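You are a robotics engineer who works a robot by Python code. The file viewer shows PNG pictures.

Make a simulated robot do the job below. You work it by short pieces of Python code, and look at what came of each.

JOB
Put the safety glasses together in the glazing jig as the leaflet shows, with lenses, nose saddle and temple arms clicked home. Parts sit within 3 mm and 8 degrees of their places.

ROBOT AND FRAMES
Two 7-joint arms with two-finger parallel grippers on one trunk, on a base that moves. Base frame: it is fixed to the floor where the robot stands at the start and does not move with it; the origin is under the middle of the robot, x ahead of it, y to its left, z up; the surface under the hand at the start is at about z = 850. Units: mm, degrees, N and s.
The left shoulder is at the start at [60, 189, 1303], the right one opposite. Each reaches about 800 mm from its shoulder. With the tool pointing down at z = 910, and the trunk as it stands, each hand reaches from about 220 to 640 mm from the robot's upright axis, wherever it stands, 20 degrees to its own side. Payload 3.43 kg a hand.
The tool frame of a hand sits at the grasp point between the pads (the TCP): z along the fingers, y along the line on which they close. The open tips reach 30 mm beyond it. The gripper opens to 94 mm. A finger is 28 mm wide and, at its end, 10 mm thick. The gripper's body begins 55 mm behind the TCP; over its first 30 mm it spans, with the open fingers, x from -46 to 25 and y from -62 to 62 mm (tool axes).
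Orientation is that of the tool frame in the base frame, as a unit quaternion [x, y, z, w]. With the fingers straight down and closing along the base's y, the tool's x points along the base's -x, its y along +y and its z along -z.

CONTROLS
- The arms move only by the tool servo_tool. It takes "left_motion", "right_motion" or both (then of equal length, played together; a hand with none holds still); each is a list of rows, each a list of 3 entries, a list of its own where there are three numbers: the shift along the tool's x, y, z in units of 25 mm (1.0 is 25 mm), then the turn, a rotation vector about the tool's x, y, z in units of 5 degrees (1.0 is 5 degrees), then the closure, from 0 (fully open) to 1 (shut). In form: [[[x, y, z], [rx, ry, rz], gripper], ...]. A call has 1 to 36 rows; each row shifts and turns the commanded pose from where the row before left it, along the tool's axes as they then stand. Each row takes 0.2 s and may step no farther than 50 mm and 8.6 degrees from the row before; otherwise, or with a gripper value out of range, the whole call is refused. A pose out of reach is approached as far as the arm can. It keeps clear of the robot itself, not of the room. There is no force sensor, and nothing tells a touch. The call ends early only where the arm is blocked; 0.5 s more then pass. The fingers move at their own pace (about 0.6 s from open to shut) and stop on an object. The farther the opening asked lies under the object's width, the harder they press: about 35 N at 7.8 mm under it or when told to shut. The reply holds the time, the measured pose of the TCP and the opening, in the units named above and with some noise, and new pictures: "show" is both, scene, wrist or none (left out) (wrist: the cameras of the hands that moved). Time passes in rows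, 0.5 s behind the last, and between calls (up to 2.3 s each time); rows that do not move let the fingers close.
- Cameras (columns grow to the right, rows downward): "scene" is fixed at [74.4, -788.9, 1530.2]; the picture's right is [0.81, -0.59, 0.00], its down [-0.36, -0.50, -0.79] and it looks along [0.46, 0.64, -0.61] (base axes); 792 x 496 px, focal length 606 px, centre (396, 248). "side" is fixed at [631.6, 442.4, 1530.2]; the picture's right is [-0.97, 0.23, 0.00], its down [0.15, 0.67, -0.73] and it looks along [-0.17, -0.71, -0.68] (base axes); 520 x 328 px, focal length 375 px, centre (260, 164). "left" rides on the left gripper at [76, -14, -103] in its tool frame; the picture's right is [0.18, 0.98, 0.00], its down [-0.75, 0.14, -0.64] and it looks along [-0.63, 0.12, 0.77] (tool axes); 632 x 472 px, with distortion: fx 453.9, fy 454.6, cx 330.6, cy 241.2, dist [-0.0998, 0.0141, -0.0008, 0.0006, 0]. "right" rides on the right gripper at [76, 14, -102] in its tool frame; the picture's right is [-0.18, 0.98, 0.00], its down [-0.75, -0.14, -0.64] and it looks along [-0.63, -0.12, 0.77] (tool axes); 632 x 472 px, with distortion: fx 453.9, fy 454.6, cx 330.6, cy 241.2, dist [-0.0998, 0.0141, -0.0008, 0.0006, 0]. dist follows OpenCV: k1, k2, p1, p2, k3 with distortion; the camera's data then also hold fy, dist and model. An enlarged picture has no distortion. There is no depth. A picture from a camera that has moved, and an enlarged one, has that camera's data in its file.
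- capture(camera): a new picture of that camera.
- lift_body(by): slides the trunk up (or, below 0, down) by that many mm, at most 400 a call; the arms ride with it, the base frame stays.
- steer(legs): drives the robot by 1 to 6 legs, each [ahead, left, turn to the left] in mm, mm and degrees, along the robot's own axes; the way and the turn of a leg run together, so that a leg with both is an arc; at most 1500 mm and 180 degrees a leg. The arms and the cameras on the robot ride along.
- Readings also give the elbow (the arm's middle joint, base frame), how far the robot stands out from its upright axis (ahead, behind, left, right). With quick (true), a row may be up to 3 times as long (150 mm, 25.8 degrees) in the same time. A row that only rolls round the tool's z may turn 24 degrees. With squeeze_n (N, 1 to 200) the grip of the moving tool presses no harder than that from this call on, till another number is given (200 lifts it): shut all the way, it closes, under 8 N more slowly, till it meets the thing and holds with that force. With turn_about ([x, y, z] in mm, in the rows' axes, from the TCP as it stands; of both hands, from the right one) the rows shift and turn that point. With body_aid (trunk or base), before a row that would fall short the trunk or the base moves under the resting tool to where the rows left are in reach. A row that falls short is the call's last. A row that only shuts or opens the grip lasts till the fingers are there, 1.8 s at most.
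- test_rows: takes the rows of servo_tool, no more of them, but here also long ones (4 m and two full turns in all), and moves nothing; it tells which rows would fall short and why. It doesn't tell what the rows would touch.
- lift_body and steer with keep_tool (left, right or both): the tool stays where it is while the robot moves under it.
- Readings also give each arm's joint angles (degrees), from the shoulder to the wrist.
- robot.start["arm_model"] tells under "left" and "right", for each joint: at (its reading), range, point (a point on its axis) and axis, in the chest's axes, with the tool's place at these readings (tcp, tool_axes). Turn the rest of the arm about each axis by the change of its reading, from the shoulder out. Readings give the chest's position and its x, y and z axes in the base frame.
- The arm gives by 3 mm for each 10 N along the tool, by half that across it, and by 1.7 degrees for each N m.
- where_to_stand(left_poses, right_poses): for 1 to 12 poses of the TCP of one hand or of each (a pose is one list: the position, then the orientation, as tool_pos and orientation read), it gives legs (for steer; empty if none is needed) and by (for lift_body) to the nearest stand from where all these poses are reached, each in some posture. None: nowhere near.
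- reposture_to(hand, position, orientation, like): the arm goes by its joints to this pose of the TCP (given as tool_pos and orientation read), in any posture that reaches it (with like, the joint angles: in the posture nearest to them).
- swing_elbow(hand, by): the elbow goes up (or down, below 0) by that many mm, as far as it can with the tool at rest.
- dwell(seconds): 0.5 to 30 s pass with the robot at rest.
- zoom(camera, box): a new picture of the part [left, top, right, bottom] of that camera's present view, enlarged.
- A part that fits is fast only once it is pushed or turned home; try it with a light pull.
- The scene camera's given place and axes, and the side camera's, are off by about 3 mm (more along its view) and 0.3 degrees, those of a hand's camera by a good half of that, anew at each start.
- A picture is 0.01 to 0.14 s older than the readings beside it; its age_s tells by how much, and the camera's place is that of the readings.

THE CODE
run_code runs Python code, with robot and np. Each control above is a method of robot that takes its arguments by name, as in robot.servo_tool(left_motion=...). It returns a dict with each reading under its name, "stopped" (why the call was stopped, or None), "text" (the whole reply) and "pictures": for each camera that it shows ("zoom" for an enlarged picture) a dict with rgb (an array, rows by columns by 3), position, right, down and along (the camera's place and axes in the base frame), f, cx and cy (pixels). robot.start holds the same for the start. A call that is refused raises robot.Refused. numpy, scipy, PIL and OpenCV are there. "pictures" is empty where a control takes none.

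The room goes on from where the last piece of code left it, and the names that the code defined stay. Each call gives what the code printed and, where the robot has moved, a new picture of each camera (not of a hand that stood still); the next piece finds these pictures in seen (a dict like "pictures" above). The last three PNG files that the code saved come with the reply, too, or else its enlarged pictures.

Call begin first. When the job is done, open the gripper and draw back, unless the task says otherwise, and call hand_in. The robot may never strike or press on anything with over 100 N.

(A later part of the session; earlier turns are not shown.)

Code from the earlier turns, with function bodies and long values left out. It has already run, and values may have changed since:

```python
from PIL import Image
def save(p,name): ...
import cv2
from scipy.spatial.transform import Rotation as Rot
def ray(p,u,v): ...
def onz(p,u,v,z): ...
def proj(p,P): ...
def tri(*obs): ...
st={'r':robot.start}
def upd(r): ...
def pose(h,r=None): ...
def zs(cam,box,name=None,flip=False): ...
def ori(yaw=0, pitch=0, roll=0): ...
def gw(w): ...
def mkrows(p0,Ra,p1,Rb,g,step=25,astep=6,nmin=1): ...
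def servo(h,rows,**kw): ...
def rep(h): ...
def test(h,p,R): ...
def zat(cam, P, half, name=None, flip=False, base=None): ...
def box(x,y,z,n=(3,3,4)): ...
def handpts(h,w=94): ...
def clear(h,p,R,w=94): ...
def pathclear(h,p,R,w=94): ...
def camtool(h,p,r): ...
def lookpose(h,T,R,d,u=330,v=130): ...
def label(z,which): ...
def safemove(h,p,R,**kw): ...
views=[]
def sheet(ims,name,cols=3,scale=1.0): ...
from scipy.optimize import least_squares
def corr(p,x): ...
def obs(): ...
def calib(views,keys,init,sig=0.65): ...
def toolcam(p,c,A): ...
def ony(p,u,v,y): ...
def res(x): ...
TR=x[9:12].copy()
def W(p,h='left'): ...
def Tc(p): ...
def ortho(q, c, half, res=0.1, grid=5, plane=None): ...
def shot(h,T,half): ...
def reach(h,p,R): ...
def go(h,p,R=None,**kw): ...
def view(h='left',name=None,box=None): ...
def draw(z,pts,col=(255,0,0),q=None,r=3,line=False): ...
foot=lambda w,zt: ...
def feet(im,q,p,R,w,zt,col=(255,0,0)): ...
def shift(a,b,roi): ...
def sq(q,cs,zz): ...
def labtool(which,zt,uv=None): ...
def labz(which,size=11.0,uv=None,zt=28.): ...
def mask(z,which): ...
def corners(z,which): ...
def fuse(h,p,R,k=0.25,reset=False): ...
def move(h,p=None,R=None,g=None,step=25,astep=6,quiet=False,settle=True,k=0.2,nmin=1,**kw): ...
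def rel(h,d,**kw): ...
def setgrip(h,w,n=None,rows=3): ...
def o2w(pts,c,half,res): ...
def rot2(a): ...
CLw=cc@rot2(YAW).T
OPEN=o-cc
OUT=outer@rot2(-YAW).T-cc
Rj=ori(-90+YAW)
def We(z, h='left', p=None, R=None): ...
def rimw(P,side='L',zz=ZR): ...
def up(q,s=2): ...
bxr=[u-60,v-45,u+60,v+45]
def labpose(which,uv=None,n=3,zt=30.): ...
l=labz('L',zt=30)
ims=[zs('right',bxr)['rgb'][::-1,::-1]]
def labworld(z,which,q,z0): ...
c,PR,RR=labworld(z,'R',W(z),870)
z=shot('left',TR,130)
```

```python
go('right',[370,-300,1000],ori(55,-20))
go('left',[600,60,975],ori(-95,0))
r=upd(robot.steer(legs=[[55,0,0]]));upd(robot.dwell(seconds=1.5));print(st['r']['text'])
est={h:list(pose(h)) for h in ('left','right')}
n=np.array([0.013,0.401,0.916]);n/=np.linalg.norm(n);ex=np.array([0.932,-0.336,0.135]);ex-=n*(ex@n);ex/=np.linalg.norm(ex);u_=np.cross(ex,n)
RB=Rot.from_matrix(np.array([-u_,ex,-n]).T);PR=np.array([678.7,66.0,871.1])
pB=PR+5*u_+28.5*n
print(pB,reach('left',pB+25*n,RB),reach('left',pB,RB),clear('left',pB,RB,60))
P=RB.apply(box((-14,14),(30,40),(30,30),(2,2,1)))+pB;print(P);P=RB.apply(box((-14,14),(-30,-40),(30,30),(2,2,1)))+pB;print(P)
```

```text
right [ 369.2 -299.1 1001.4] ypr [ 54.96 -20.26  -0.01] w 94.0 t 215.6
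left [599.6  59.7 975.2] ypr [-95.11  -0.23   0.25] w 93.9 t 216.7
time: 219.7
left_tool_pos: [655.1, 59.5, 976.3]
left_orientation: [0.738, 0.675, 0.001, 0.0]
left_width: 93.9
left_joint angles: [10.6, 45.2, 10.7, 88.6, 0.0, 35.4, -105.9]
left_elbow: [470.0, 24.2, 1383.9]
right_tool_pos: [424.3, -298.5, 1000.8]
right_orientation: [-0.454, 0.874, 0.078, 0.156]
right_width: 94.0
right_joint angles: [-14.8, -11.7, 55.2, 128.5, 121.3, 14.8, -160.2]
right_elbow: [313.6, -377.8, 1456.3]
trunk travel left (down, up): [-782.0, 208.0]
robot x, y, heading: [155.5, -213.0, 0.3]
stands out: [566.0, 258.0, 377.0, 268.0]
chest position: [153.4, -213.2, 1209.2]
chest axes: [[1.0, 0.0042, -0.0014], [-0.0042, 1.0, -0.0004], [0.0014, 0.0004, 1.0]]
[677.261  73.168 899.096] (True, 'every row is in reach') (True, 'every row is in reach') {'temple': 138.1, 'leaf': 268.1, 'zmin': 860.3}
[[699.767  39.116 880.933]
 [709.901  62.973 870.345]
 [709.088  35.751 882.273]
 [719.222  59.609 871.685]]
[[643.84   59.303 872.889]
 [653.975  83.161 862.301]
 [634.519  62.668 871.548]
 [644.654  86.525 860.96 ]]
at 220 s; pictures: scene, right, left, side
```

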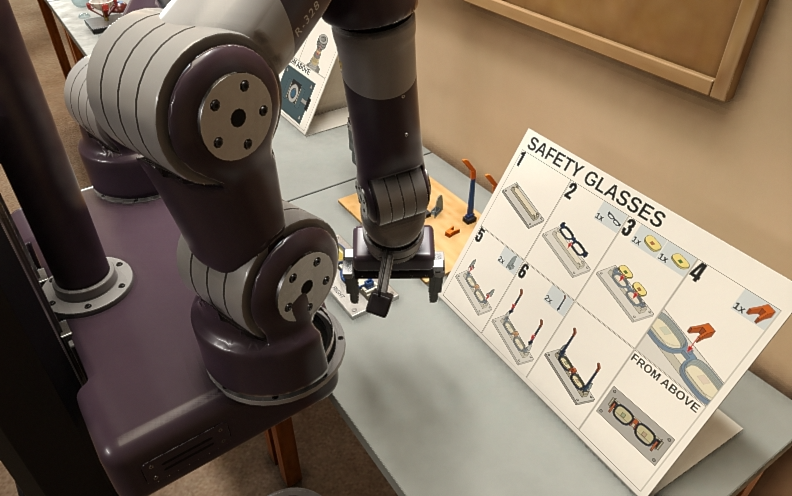

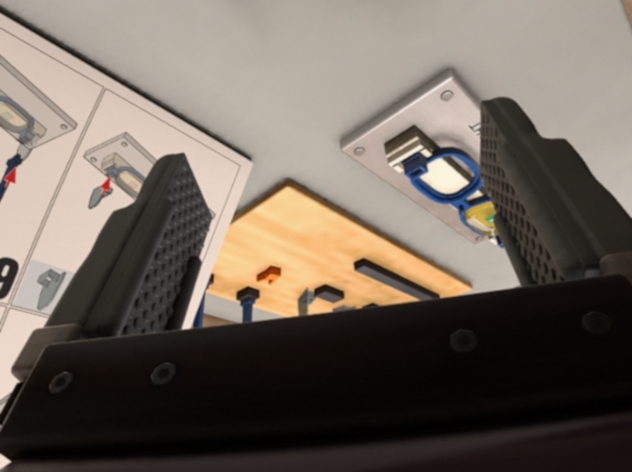

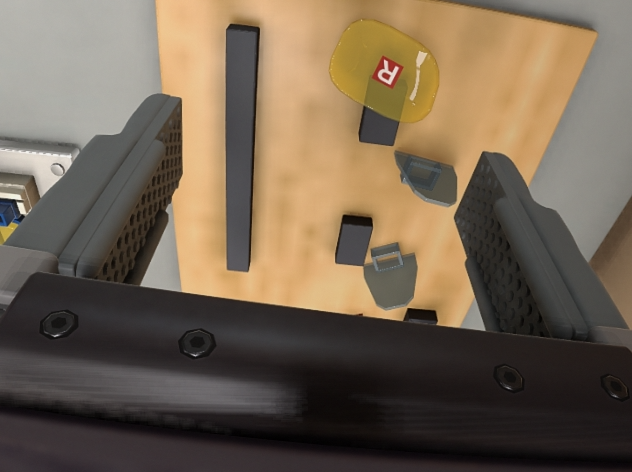

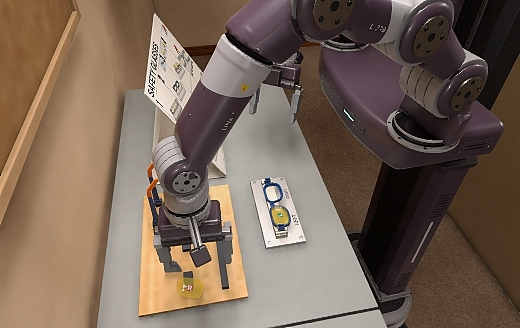

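```python
go('left',pB+50*n,RB,g=gw(60))
go('left',pB+14*n,RB,step=10)
x=labpose('R',zt=43,n=2)
view(name='a.png');
```

```text
left [676.1  94.1 944.6] ypr [-112.95  -22.5     8.5 ] w 70.1 t 221.4
left [676.2  79.6 910.4] ypr [-113.06  -22.46    8.26] w 60.8 t 223.2
[[ 5.256  2.007 39.726  0.042  0.285 -0.065  0.084]
 [ 5.258  2.007 39.722  0.02   0.286 -0.085  0.079]]
at 223 s; pictures: scene, left, side, a.png
```

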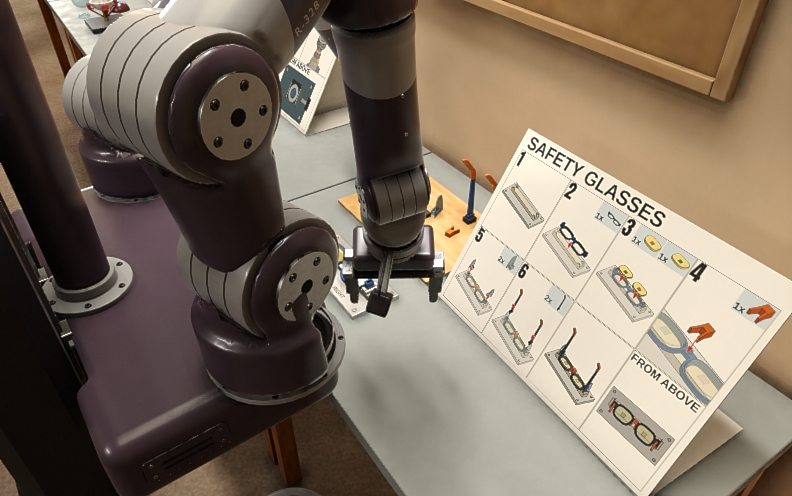

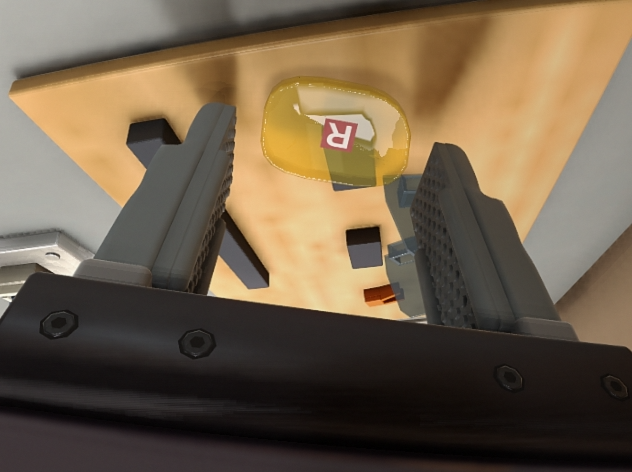

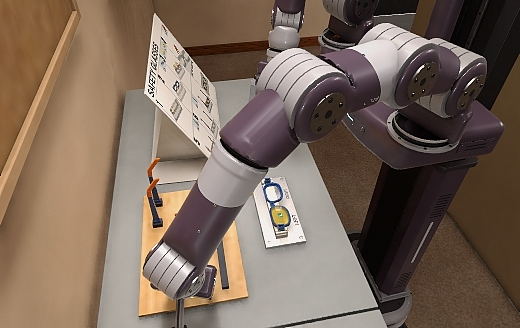

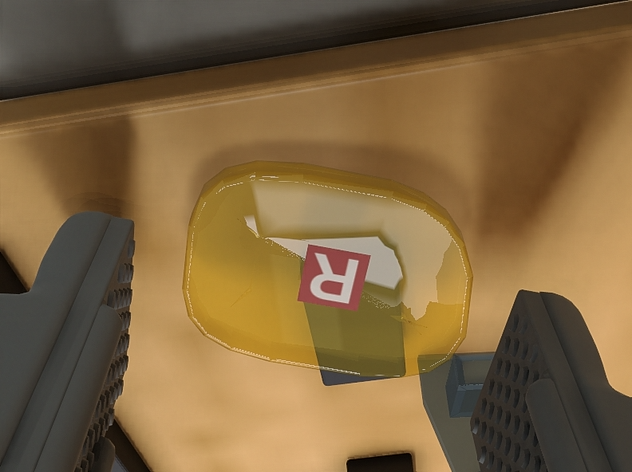

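```python
def trel(h,d,**kw): return rel(h,est[h][1].apply(np.array(d,float)),**kw)
trel('left',[0.2,2.0,7],step=4)
x=labpose('R',zt=33,n=1)
trel('left',[x[0]-5,x[1],x[2]-28.3],step=3)
x=labpose('R',zt=29,n=1)
setgrip('left',0,10,6)
x=labpose('R',zt=29,n=1)
rel('left',[0,3,15],step=5)
x=labpose('R',zt=29,n=1)
view(name='a.png');
```

```text
left [679.3  77.6 904.4] ypr [-112.93  -22.49    8.07] w 60.8 t 223.9
[[ 5.052 -0.581 34.365 -0.306  0.022 -0.131  0.222]]
left [677.   74.6 898.9] ypr [-112.92  -22.58    8.01] w 60.8 t 224.8
[[ 5.434  0.713 27.914 -0.035  0.388  0.031  0.058]]
left [677.4  74.2 899. ] ypr [-113.09  -22.52    8.37] w 50.8 t 227.0
[[ 6.052 -0.028 26.957  1.112  2.074  0.971  0.089]]
left [676.6  77.4 913.8] ypr [-113.09  -22.52    8.37] w 50.8 t 228.2
[[ 5.987 -0.014 27.046  1.154  1.901  1.008  0.092]]
at 228 s; pictures: scene, left, side, a.png
```

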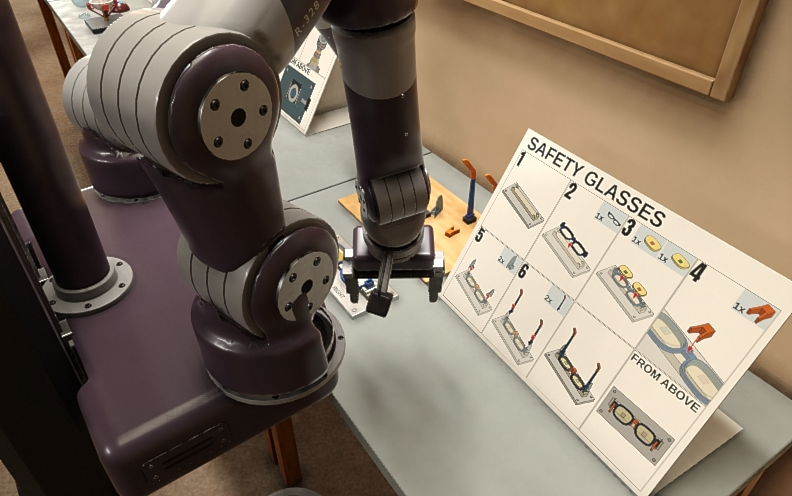

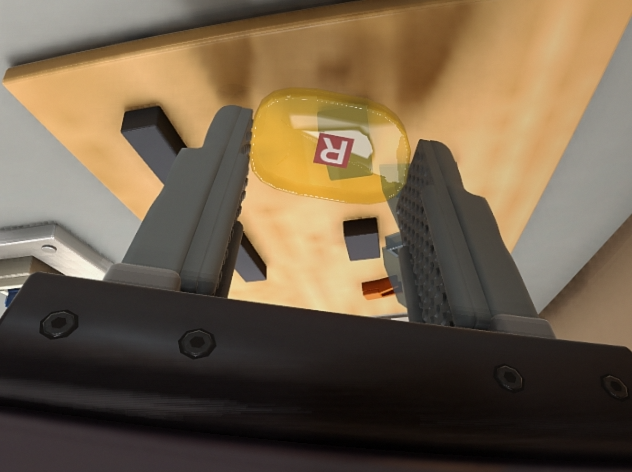

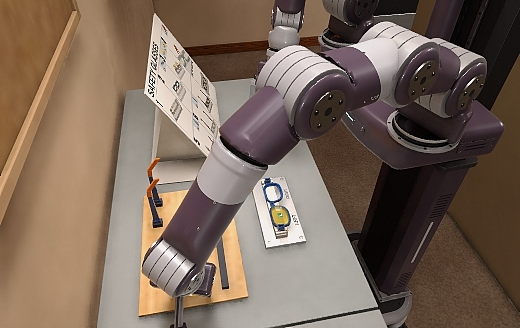

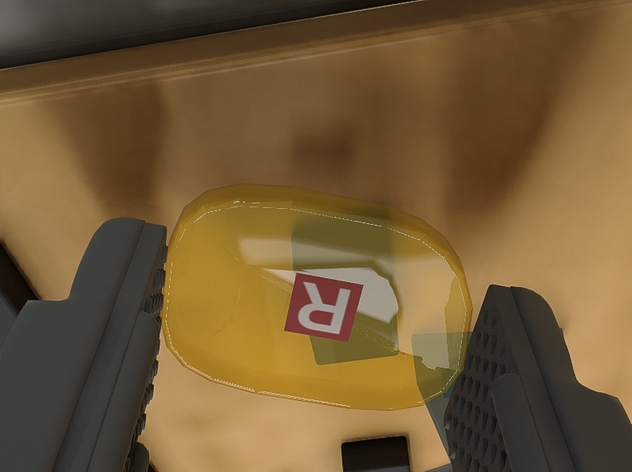

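```python
rel('left',[-10,5,35],step=12)
go('left',[630,20,955],ori(-70,0),step=15,astep=5)
Rf=ori(0)
go('left',[621,-120,940],Rf,step=20,astep=5)
x=labpose('R',zt=29,n=1)
move('left',[621,-120,897],Rf,step=10)
for zt in (893,891.5,890.3):
    move('left',[621,-120,zt],Rf,k=0);x=labpose('R',zt=29,n=1)
view(name='a.png');
```

```text
left [669.4  82.6 948.7] ypr [-113.09  -22.52    8.37] w 50.8 t 229.5
left [629.9  20.9 955.5] ypr [-70.21  -0.13  -0.19] w 50.8 t 231.9
left [ 620.7 -120.9  939.6] ypr [-0.    0.23 -0.34] w 50.8 t 235.7
[[-32.137   8.743  98.664 -21.896  -4.41   -0.386  25.76 ]]
left [ 621.9 -119.   898.2] ypr [-0.11 -0.11  0.  ] w 50.8 t 237.9
left [ 620.9 -120.1  894.4] ypr [-0.11  0.    0.  ] w 50.8 t 238.4
Traceback (most recent call last):
  File "code62", line 9, in <module>
    move('left',[621,-120,zt],Rf,k=0);x=labpose('R',zt=29,n=1)
                                        ~~~~~~~^^^^^^^^^^^^^^^
  File "code53", line 4, in labpose
    z=zs('left',[330-105,140-79,330+105,140+79]);l=corners(z,which).mean(0);uv=(225+l[0]/632*210,61+l[1]/472*158)
                                                   ~~~~~~~^^^^^^^^^
  File "code40", line 8, in corners
    n,lab,stt,cen=cv2.connectedComponentsWithStats(m);k=1+np.argmax(stt[1:,4])
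                                                          ~~~~~~~~~^^^^^^^^^^^
ValueError: attempt to get argmax of an empty sequence
at 238 s; pictures: scene, left, side, 609_zoom.png, 610_zoom.png, 613_zoom.png
```

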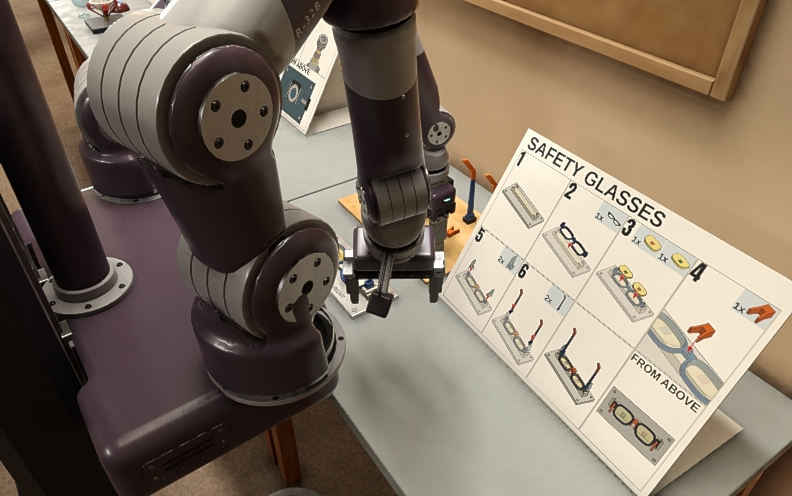

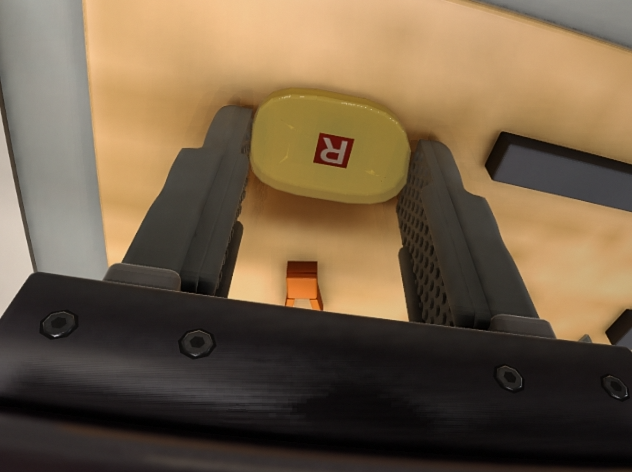

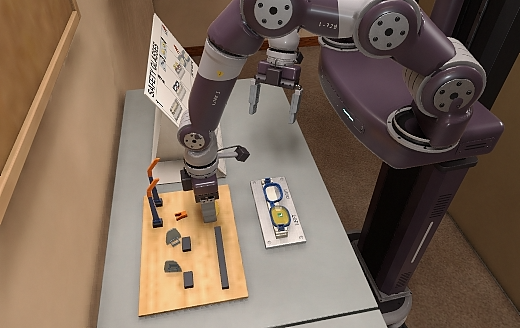

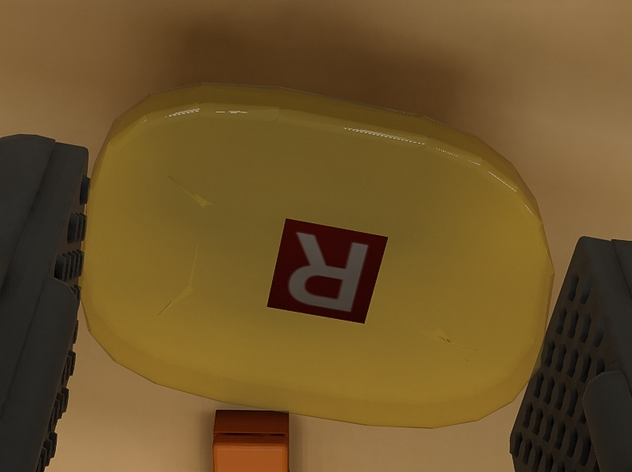

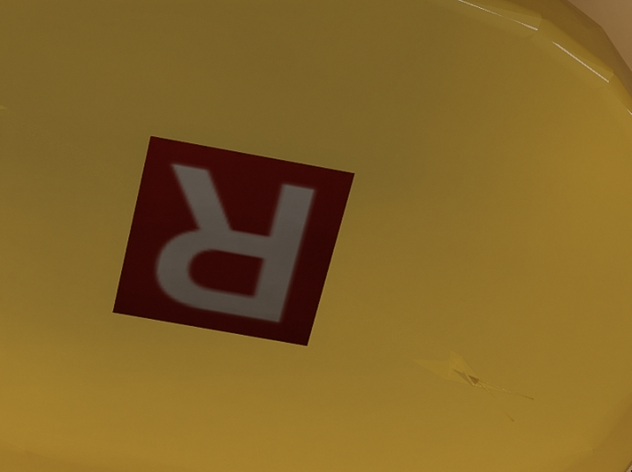

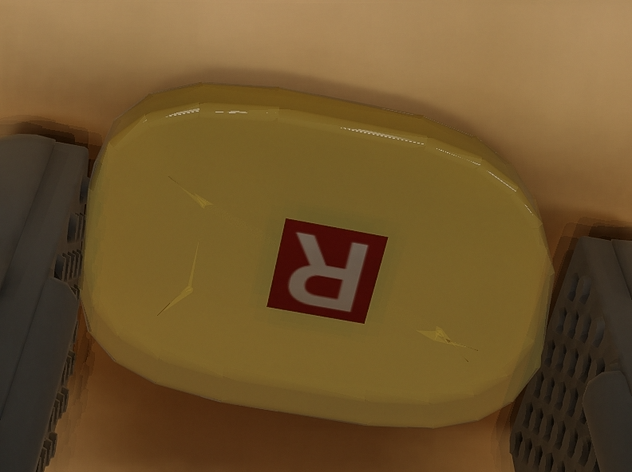

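```python
def mask(z,which):
    a=cv2.GaussianBlur(z['rgb'].astype(np.float32),(0,0),0.7);r,g,b=a[...,0],a[...,1],a[...,2]
    return ((g>r*1.1)&(g>12)&(g>b*1.15)) if which=='L' else (((r>g*1.9)&(r>30)&(b>g*0.6))|((r>2.8*g)&(r>20)))
x=labpose('R',uv=(333,151),zt=29,n=1)
for zt in (891.6,890.4):
    move('left',[621,-120,zt],Rf,k=0);x=labpose('R',uv=(333,151),zt=29,n=1)
```

```text
[[ 5.933 -0.001 27.172  1.266  1.949  1.039  0.   ]]
left [ 620.5 -120.9  892.8] ypr [-0.11 -0.11  0.  ] w 50.8 t 238.9
[[ 5.936 -0.002 27.17   1.252  1.949  1.04   0.015]]
left [ 620.3 -120.9  892.8] ypr [-0.11 -0.11  0.  ] w 50.8 t 239.4
[[ 5.938  0.    27.169  1.261  1.947  1.041  0.022]]
at 239 s; pictures: scene, side, 615_zoom.png, 617_zoom.png, 619_zoom.png
```

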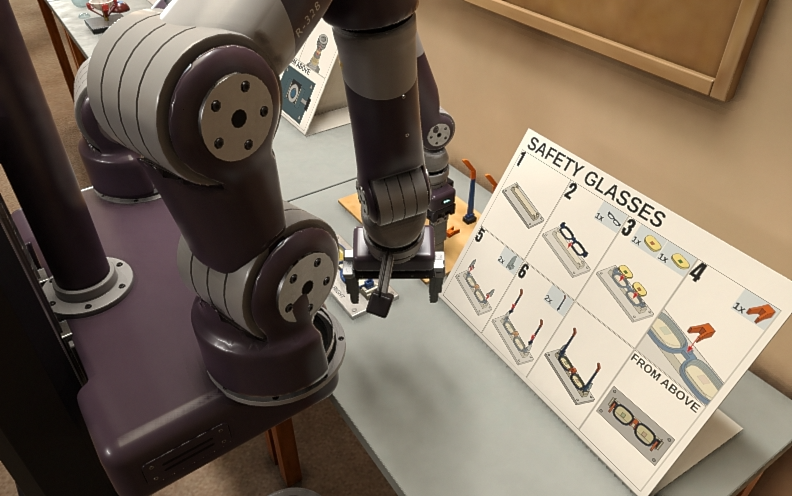

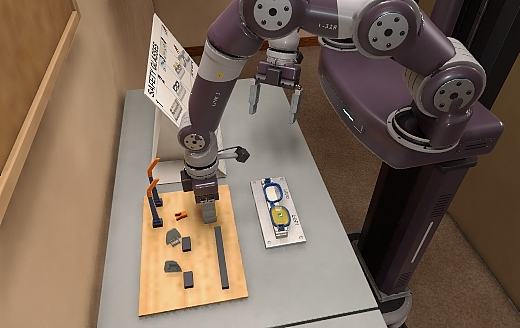

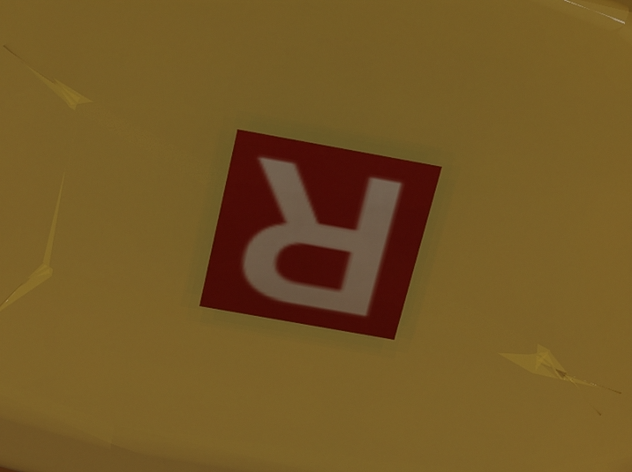

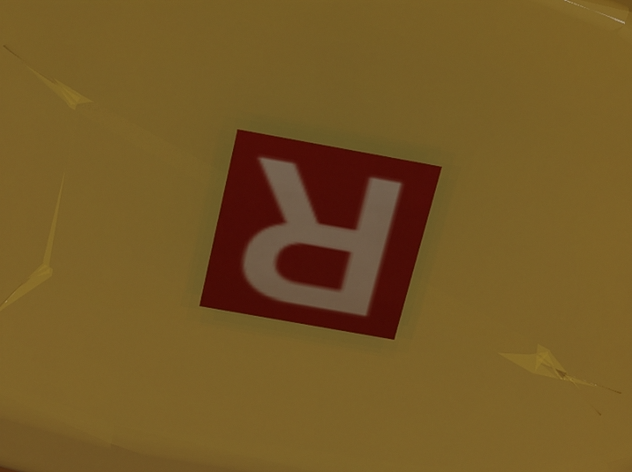

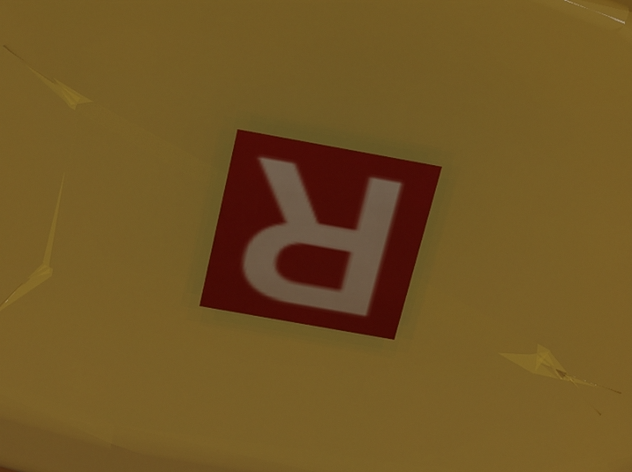

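```python
rel('left',[0,0,1.5])
setgrip('left',60,None,4)
x=labpose('R',zt=29,n=1)
p,R=est['left'];PR=p+R.apply(x[:3]);yawR=-x[5];print(PR,yawR)
rel('left',[0,0,25],step=10)
Rl=ori(-90+yawR)
go('left',[PR[0],PR[1],918],Rl,g=gw(46),astep=7)
move('left',[PR[0],PR[1],902],Rl,step=8)
x=labpose('R',zt=37,n=1)
view(name='a.png');
```

```text
left [ 620.4 -120.9  892.8] ypr [-0.11 -0.11  0.  ] w 50.8 t 239.9
left [ 620.5 -120.5  893. ] ypr [-0.11  0.    0.  ] w 60.0 t 241.1
[[ 6.046 -0.294 28.397  0.095 -0.292  0.817  0.027]]
[ 614.954 -120.294  863.503] -0.8170698618790381
left [ 621.4 -119.6  918.2] ypr [-0.11  0.    0.  ] w 60.0 t 242.4
left [ 615.3 -121.3  918.7] ypr [-90.97   0.     0.  ] w 47.6 t 245.7
left [ 615.5 -119.6  902.4] ypr [-90.97  -0.24  -0.08] w 47.7 t 247.2
[[ 0.77   0.241 39.077  0.008  0.022  0.042  0.047]]
at 247 s; pictures: scene, left, side, a.png
```

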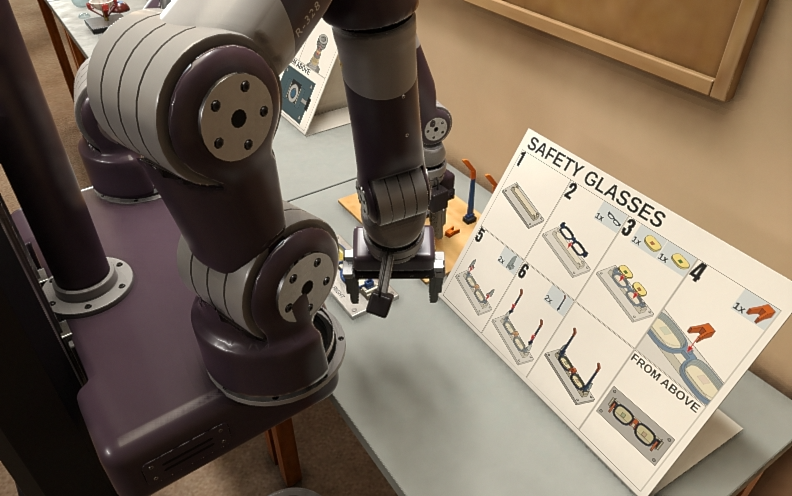

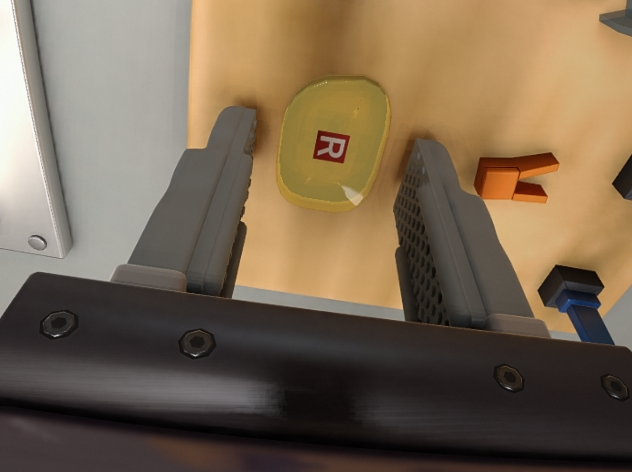

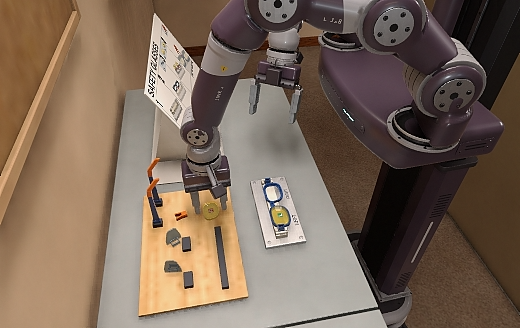

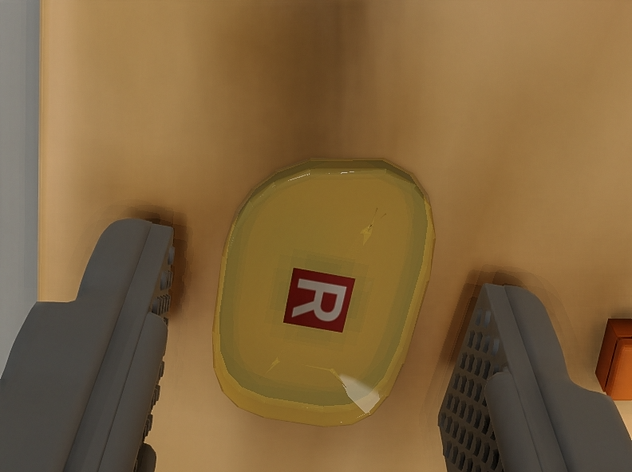

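```python
trel('left',[x[0],x[1],x[2]-31],step=4)
x=labpose('R',zt=31,n=1)
trel('left',[x[0],x[1],x[2]-29.3])
x=labpose('R',zt=29,n=1)
setgrip('left',0,10,6)
x=labpose('R',zt=29,n=1)
rel('left',[0,0,12],step=4)
lh=labpose('R',zt=29,n=1)
view(name='a.png');
```

```text
left [ 615.8 -118.5  895.4] ypr [-90.97  -0.08  -0.24] w 47.1 t 248.0
[[ 0.077 -0.536 31.209 -0.277  0.016 -0.005  0.039]]
left [ 615.1 -120.3  893. ] ypr [-90.97  -0.4    0.08] w 47.5 t 249.0
[[-0.311  0.067 28.792  0.06   0.086  0.028  0.054]]
left [ 615.6 -119.5  893.2] ypr [-90.81  -0.49  -0.16] w 35.1 t 251.2
[[-0.641 -0.144 28.607 -0.026  0.097 -0.085  0.017]]
left [ 615.2 -118.3  905.1] ypr [-90.81  -0.41  -0.08] w 35.1 t 252.3
[[-0.652 -0.141 28.628 -0.011  0.098 -0.083  0.024]]
at 252 s; pictures: scene, left, side, a.png
```

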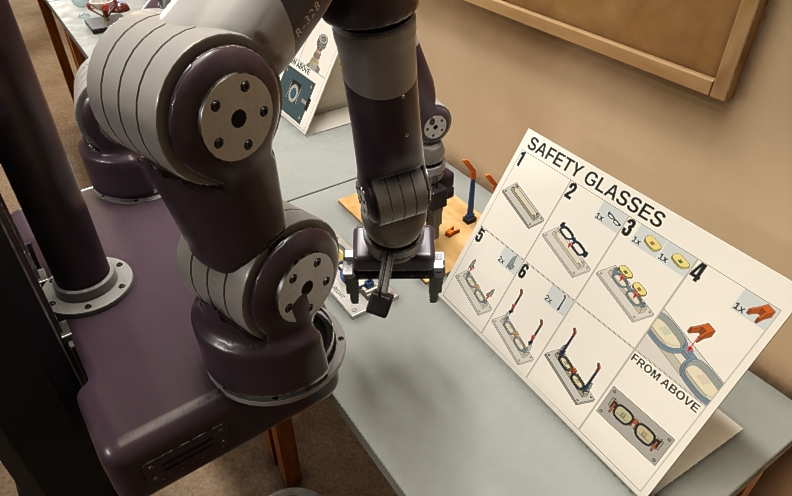

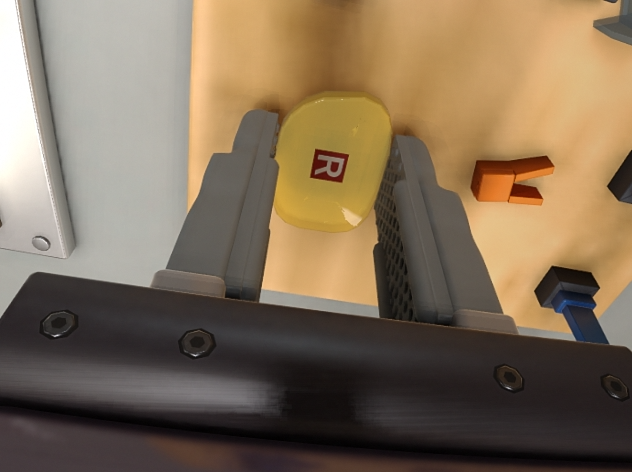

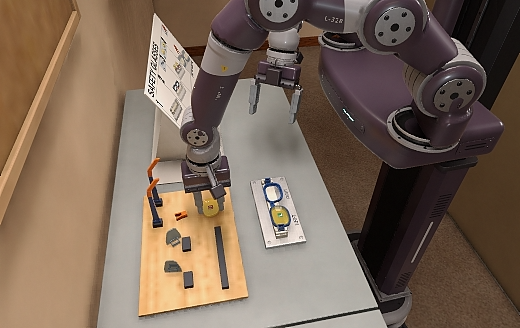

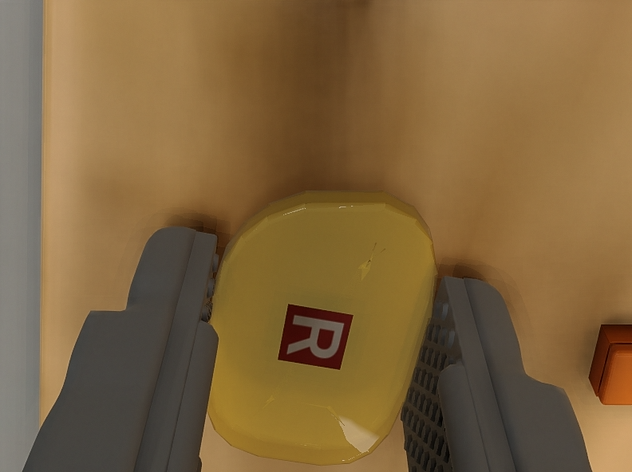

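```python
CRw=np.array([463.9,-131.9]);YAW=-2.7;Rj=ori(-90+YAW)
def rimw(P,side='L',zz=878.):
    P=np.array(P,float)
    if side=='R': P=P*[1,-1]
    return np.c_[P@rot2(YAW).T+(CRw if side=='R' else CLw),np.full(len(P),zz)]
pR=np.r_[CRw,0]-Rj.apply([lh[0],lh[1],0])
go('left',[600,-120,935],Rj,step=12)
go('left',[pR[0],pR[1],935],Rj,step=20)
go('left',[pR[0],pR[1],916],Rj,step=6);print(st['r']['left_joint angles'])
z=zs('left',[335-120,25,335+120,25+180]);q=We(z)
def big(z,s=2,g=0.7):
    im=cv2.resize(z['rgb'],None,fx=s,fy=s,interpolation=cv2.INTER_CUBIC);return np.clip(255*(im/255.)**g,0,255).astype(np.uint8)
im=big(z);im=draw(im,rimw(OUT,'R'),(255,0,0),up(q));im=draw(im,rimw(OPEN,'R'),(0,255,0),up(q))
Image.fromarray(im).save('a.png');print(est['left'][0])
T=[464,-130,878];R=ori(65,-36);p=lookpose('right',T,R,290,330,150);print(p,reach('right',p,R),clear('right',p,R))
```

```text
left [ 599.8 -119.   936.5] ypr [-92.35   0.08   0.08] w 35.1 t 253.3
left [ 464.8 -130.6  935.8] ypr [-92.35   0.     0.  ] w 35.1 t 255.3
left [ 464.6 -131.1  915.8] ypr [-92.75  -0.    -0.16] w 35.1 t 256.6
[-23.2, 30.5, 32.7, 116.6, -3.7, 0.2, -66.2]
[ 464.177 -131.224  915.96 ]
[ 395.557 -251.035  966.271] (False, "right hand would fall short: row 2, 3 (row 2: the arm would meet the robot's body; short by 20.0 mm and 6.0 degrees; the last pose is in reach with the trunk moved by 150.0 mm; with body_aid the robot looks for a place from which the rows are in reach)") {'temple': 253.7, 'leaf': 129.3, 'zmin': 933.8}
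at 257 s; pictures: scene, left, side, a.png
```

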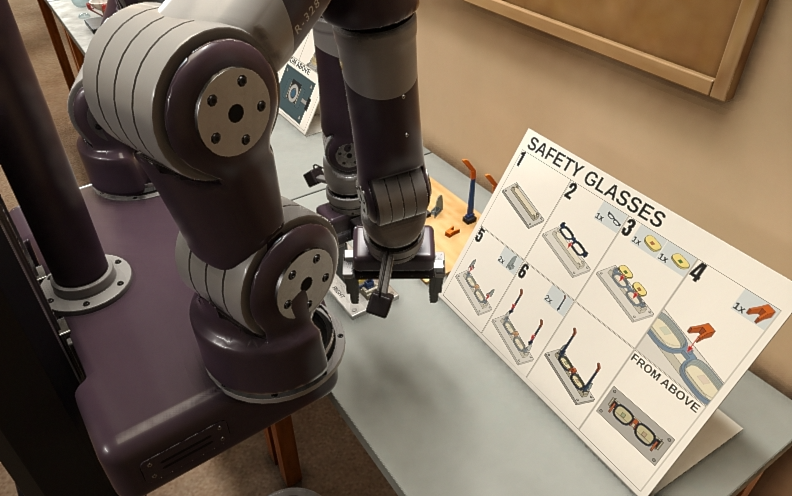

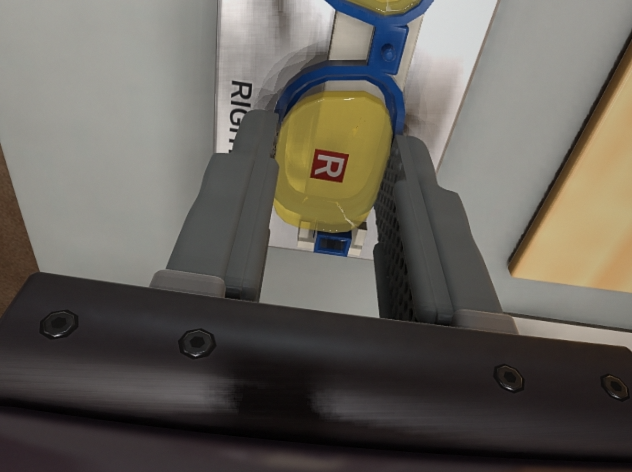

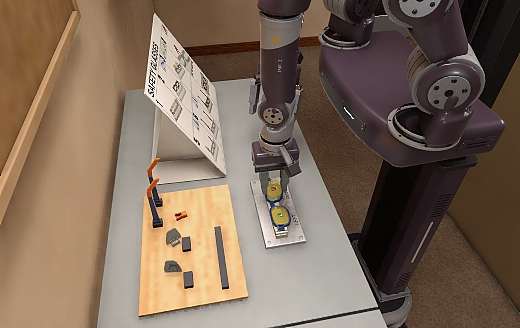

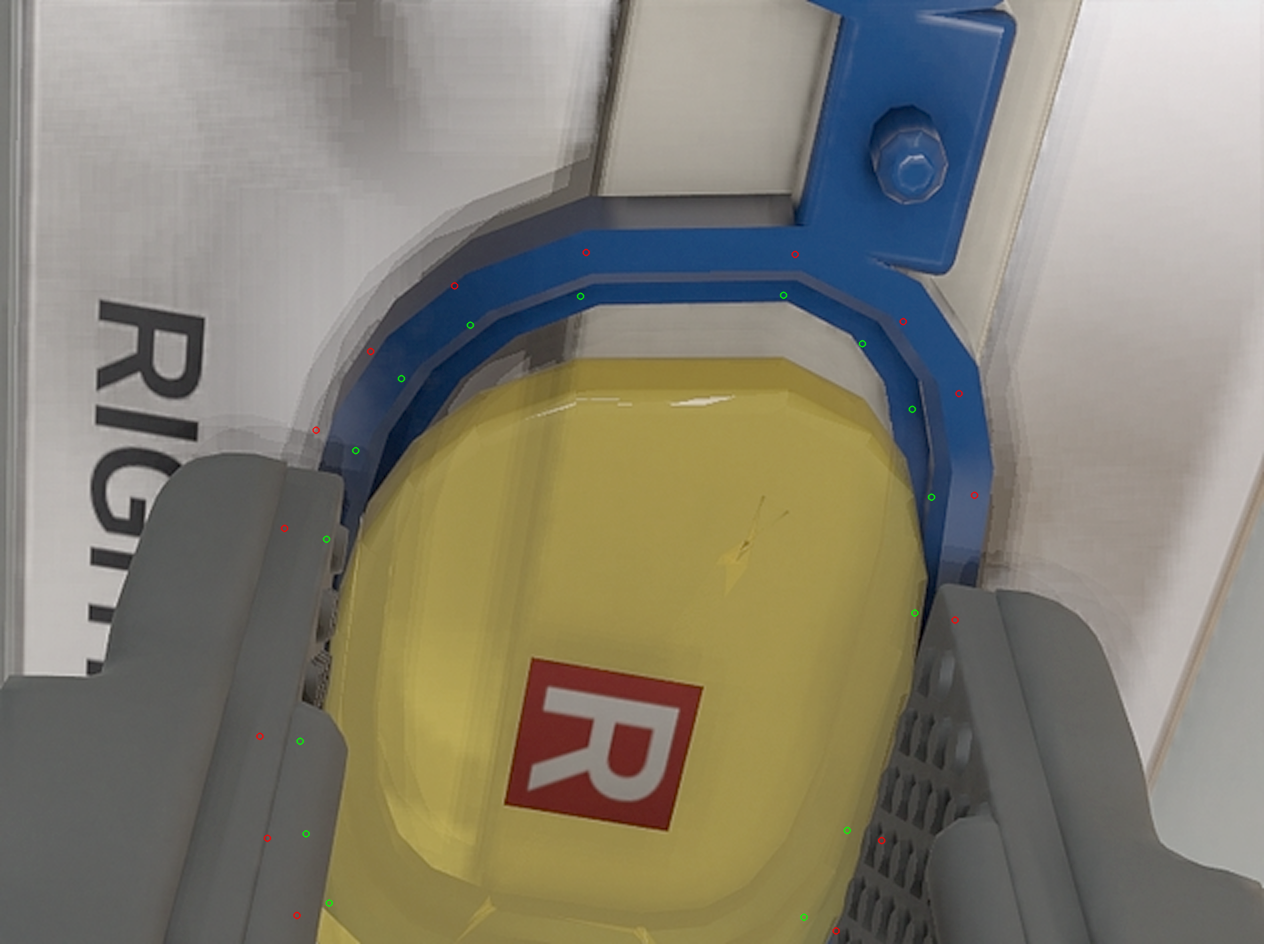

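```python
qt=up(Tc(z))
def rimtool(P,x,side):
    # frame u -> tool y, frame v -> tool x
    P=np.array(P,float)*([1,-1] if side=='R' else [1,1]);T_=P[:,::-1]@rot2(x[3]).T+x[:2];return np.c_[T_,np.full(len(P),x[2])]
M=np.vstack([OPEN[[6,5,4,3,2,7,8]],OUT[[6,7,3,2]]])*0.992;uv=np.array([(594,272),(802,271),(881,317),(930,380),(949,468),(484,303),(413,356),(598,229),(467,264),(976,366),(993,465)])
for zs_ in (100,0.01):
    s=least_squares(lambda x:np.r_[(proj(qt,rimtool(M,x,'R'))-uv).ravel()/1.5,(x[2]-37.6)/zs_],[0,0,37.6,0]);print(s.x,np.round(s.fun,1))
for a,b in [((783,358),(802,271)),((575,358),(594,272))]:
    A_=onz(qt,*a,33.1);B_=onz(qt,*b,37.6);print(A_,B_,B_-A_)
```

```text
[ 1.537  0.624 36.931 -0.89 ] [ 0.2  0.  -2.3 -2.2 -1.6 -0.9 -0.2  0.9  0.7  1.4 -0.2 -0.   1.4  1.4
  1.  -1.   0.3 -0.4  0.4 -0.8  0.3  1.7 -0. ]
[ 1.295  0.708 37.599 -0.898] [ 0.6  0.2 -2.5 -2.  -2.1 -0.9 -0.8  0.7  0.   0.9  0.6  0.   2.4  1.3
  1.4 -0.6  1.2 -0.2 -0.4 -1.  -0.5  1.3 -0.1]
[24.761  5.935 33.1  ] [28.434  6.465 37.6  ] [3.674 0.53  4.5  ]
[22.436 -6.14  33.1  ] [26.033 -5.703 37.6  ] [3.596 0.437 4.5  ]
at 257 s; pictures: none, as the robot has not moved
```

```python
Rj=ori(-92.1)
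move('left',est['left'][0]+est['left'][1].apply([1.75,0.6,3.0]),Rj,k=0,step=3)
z=zs('left',[335-120,25,335+120,25+180]);qt=up(Tc(z));im=big(z)
xx=[-0.6,-0.14,34.4,0]
im=draw(im,rimtool(OUT*0.992,xx,'R'),(255,0,0),qt);im=draw(im,rimtool(OPEN*0.992,xx,'R'),(0,255,0),qt)
Image.fromarray(im).save('a.png');print(est['left'][0])
for yy,pi in [(80,-30),(90,-35),(75,-25)]:
    T=[464,-130,878];R=ori(yy,pi);p=lookpose('right',T,R,290,330,150);print(p,reach('right',p,R),clear('right',p,R))
```

```text
left [ 464.7 -128.9  914.1] ypr [-92.43   0.08  -0.24] w 35.1 t 257.3
[ 464.857 -129.505  912.96 ]
[ 430.949 -254.791  980.277] (True, 'every row is in reach') {'temple': 218.8, 'leaf': 103.1, 'zmin': 947.3}
[ 453.121 -267.059  968.677] (True, 'every row is in reach') {'temple': 201.1, 'leaf': 77.9, 'zmin': 936.1}
[ 422.633 -242.353  991.099] (True, 'every row is in reach') {'temple': 224.8, 'leaf': 117.1, 'zmin': 958.0}
at 257 s; pictures: scene, side, a.png
```

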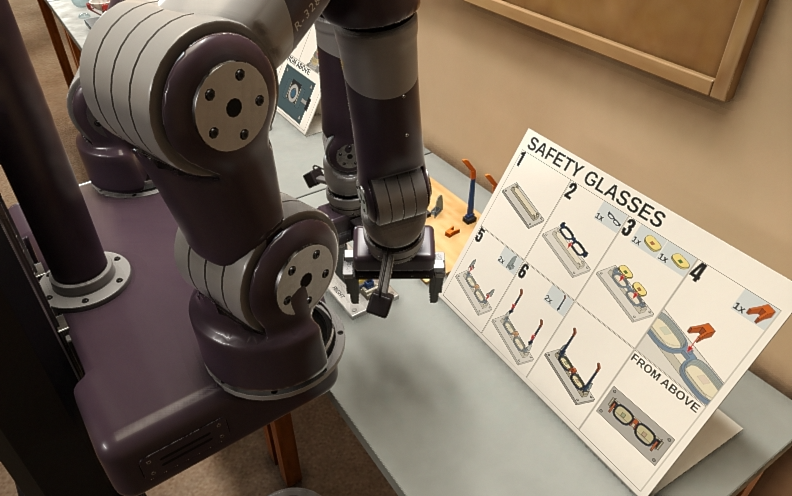

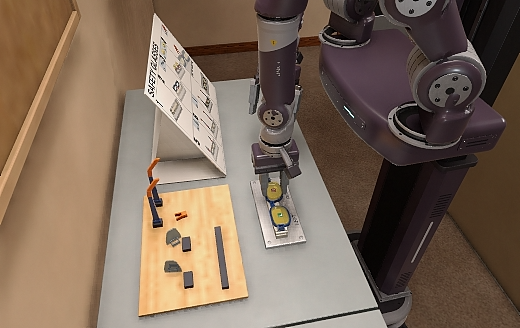

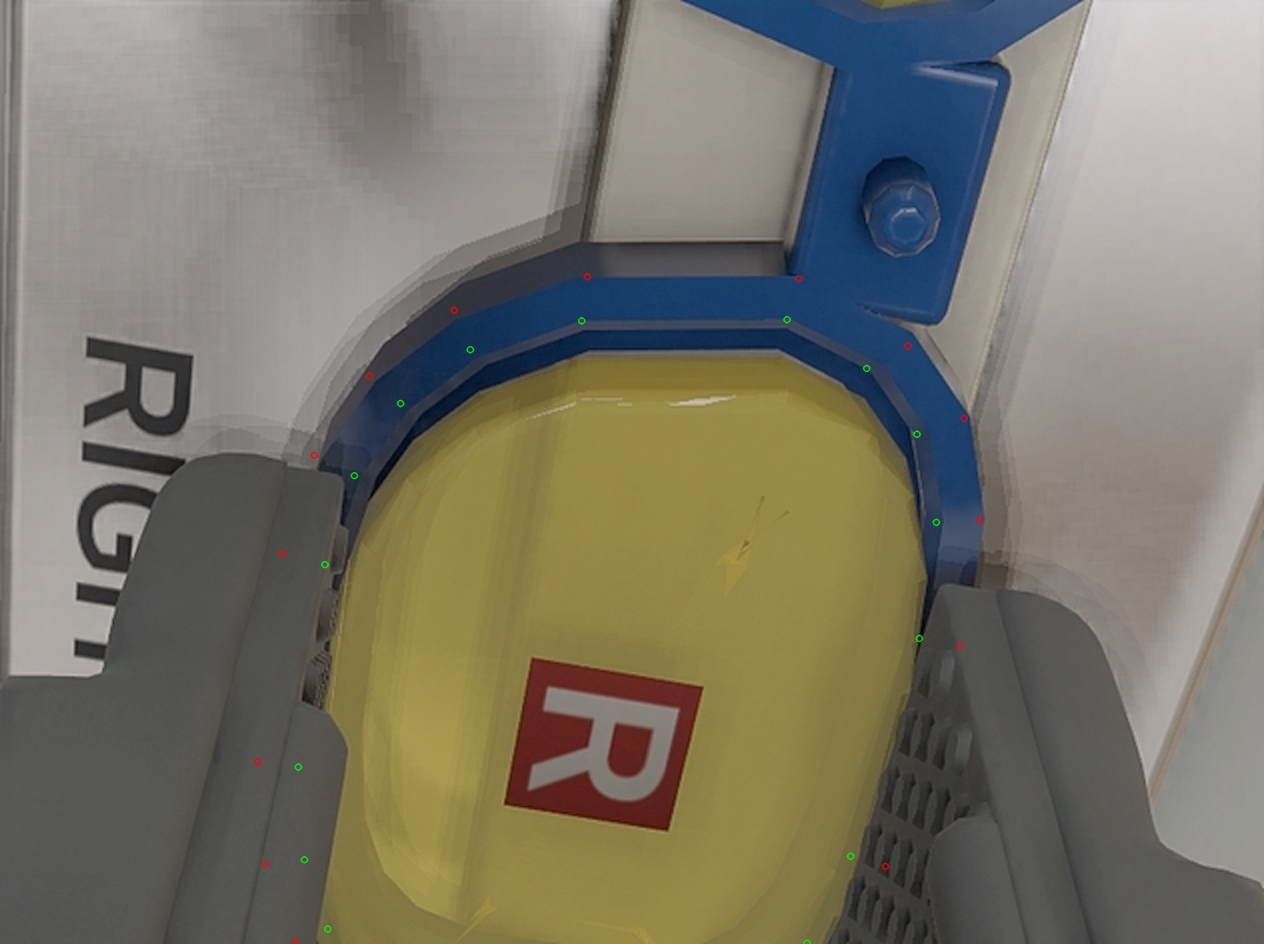

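```python
T=[464,-130,878];R=ori(80,-30);p=lookpose('right',T,R,290,330,150);go('right',p,R)
def rbox(T,half=60):
    f=robot.capture(camera='right')['pictures']['right'];u,v=proj(f,T)[0];return [u-half,v-half*.747,u+half,v+half*.747]
bxr=rbox([464,-131,879],60)
def rv(): return zs('right',bxr)['rgb'][::-1,::-1]
ims=[rv()]
for d in (-2,-1.3,-1.0):
    rel('left',[0,0,d]);print(est['left'][0]);labpose('R',uv=(330,165),n=1);ims.append(rv())
sheet(ims,'a.png',2)
```

```text
right [ 429.5 -255.2  979.3] ypr [ 79.6  -30.08   0.28] w 94.0 t 259.5
left [ 466.  -129.5  911.3] ypr [-92.43   0.08  -0.24] w 35.1 t 260.0
[ 464.857 -129.505  910.96 ]
[[-0.589 -0.143 28.596  0.039  0.202 -0.076  0.022]]
left [ 465.8 -130.   910.1] ypr [-92.43   0.08  -0.08] w 35.1 t 260.5
[ 464.857 -129.505  909.66 ]
[[-0.592 -0.144 28.589  0.026  0.221 -0.094  0.032]]
left [ 465.2 -130.6  909.1] ypr [-92.43   0.08  -0.08] w 35.1 t 261.1
[ 464.857 -129.505  908.66 ]
[[-0.59  -0.146 28.58   0.042  0.212 -0.089  0.018]]
at 261 s; pictures: scene, right, left, side, a.png
```

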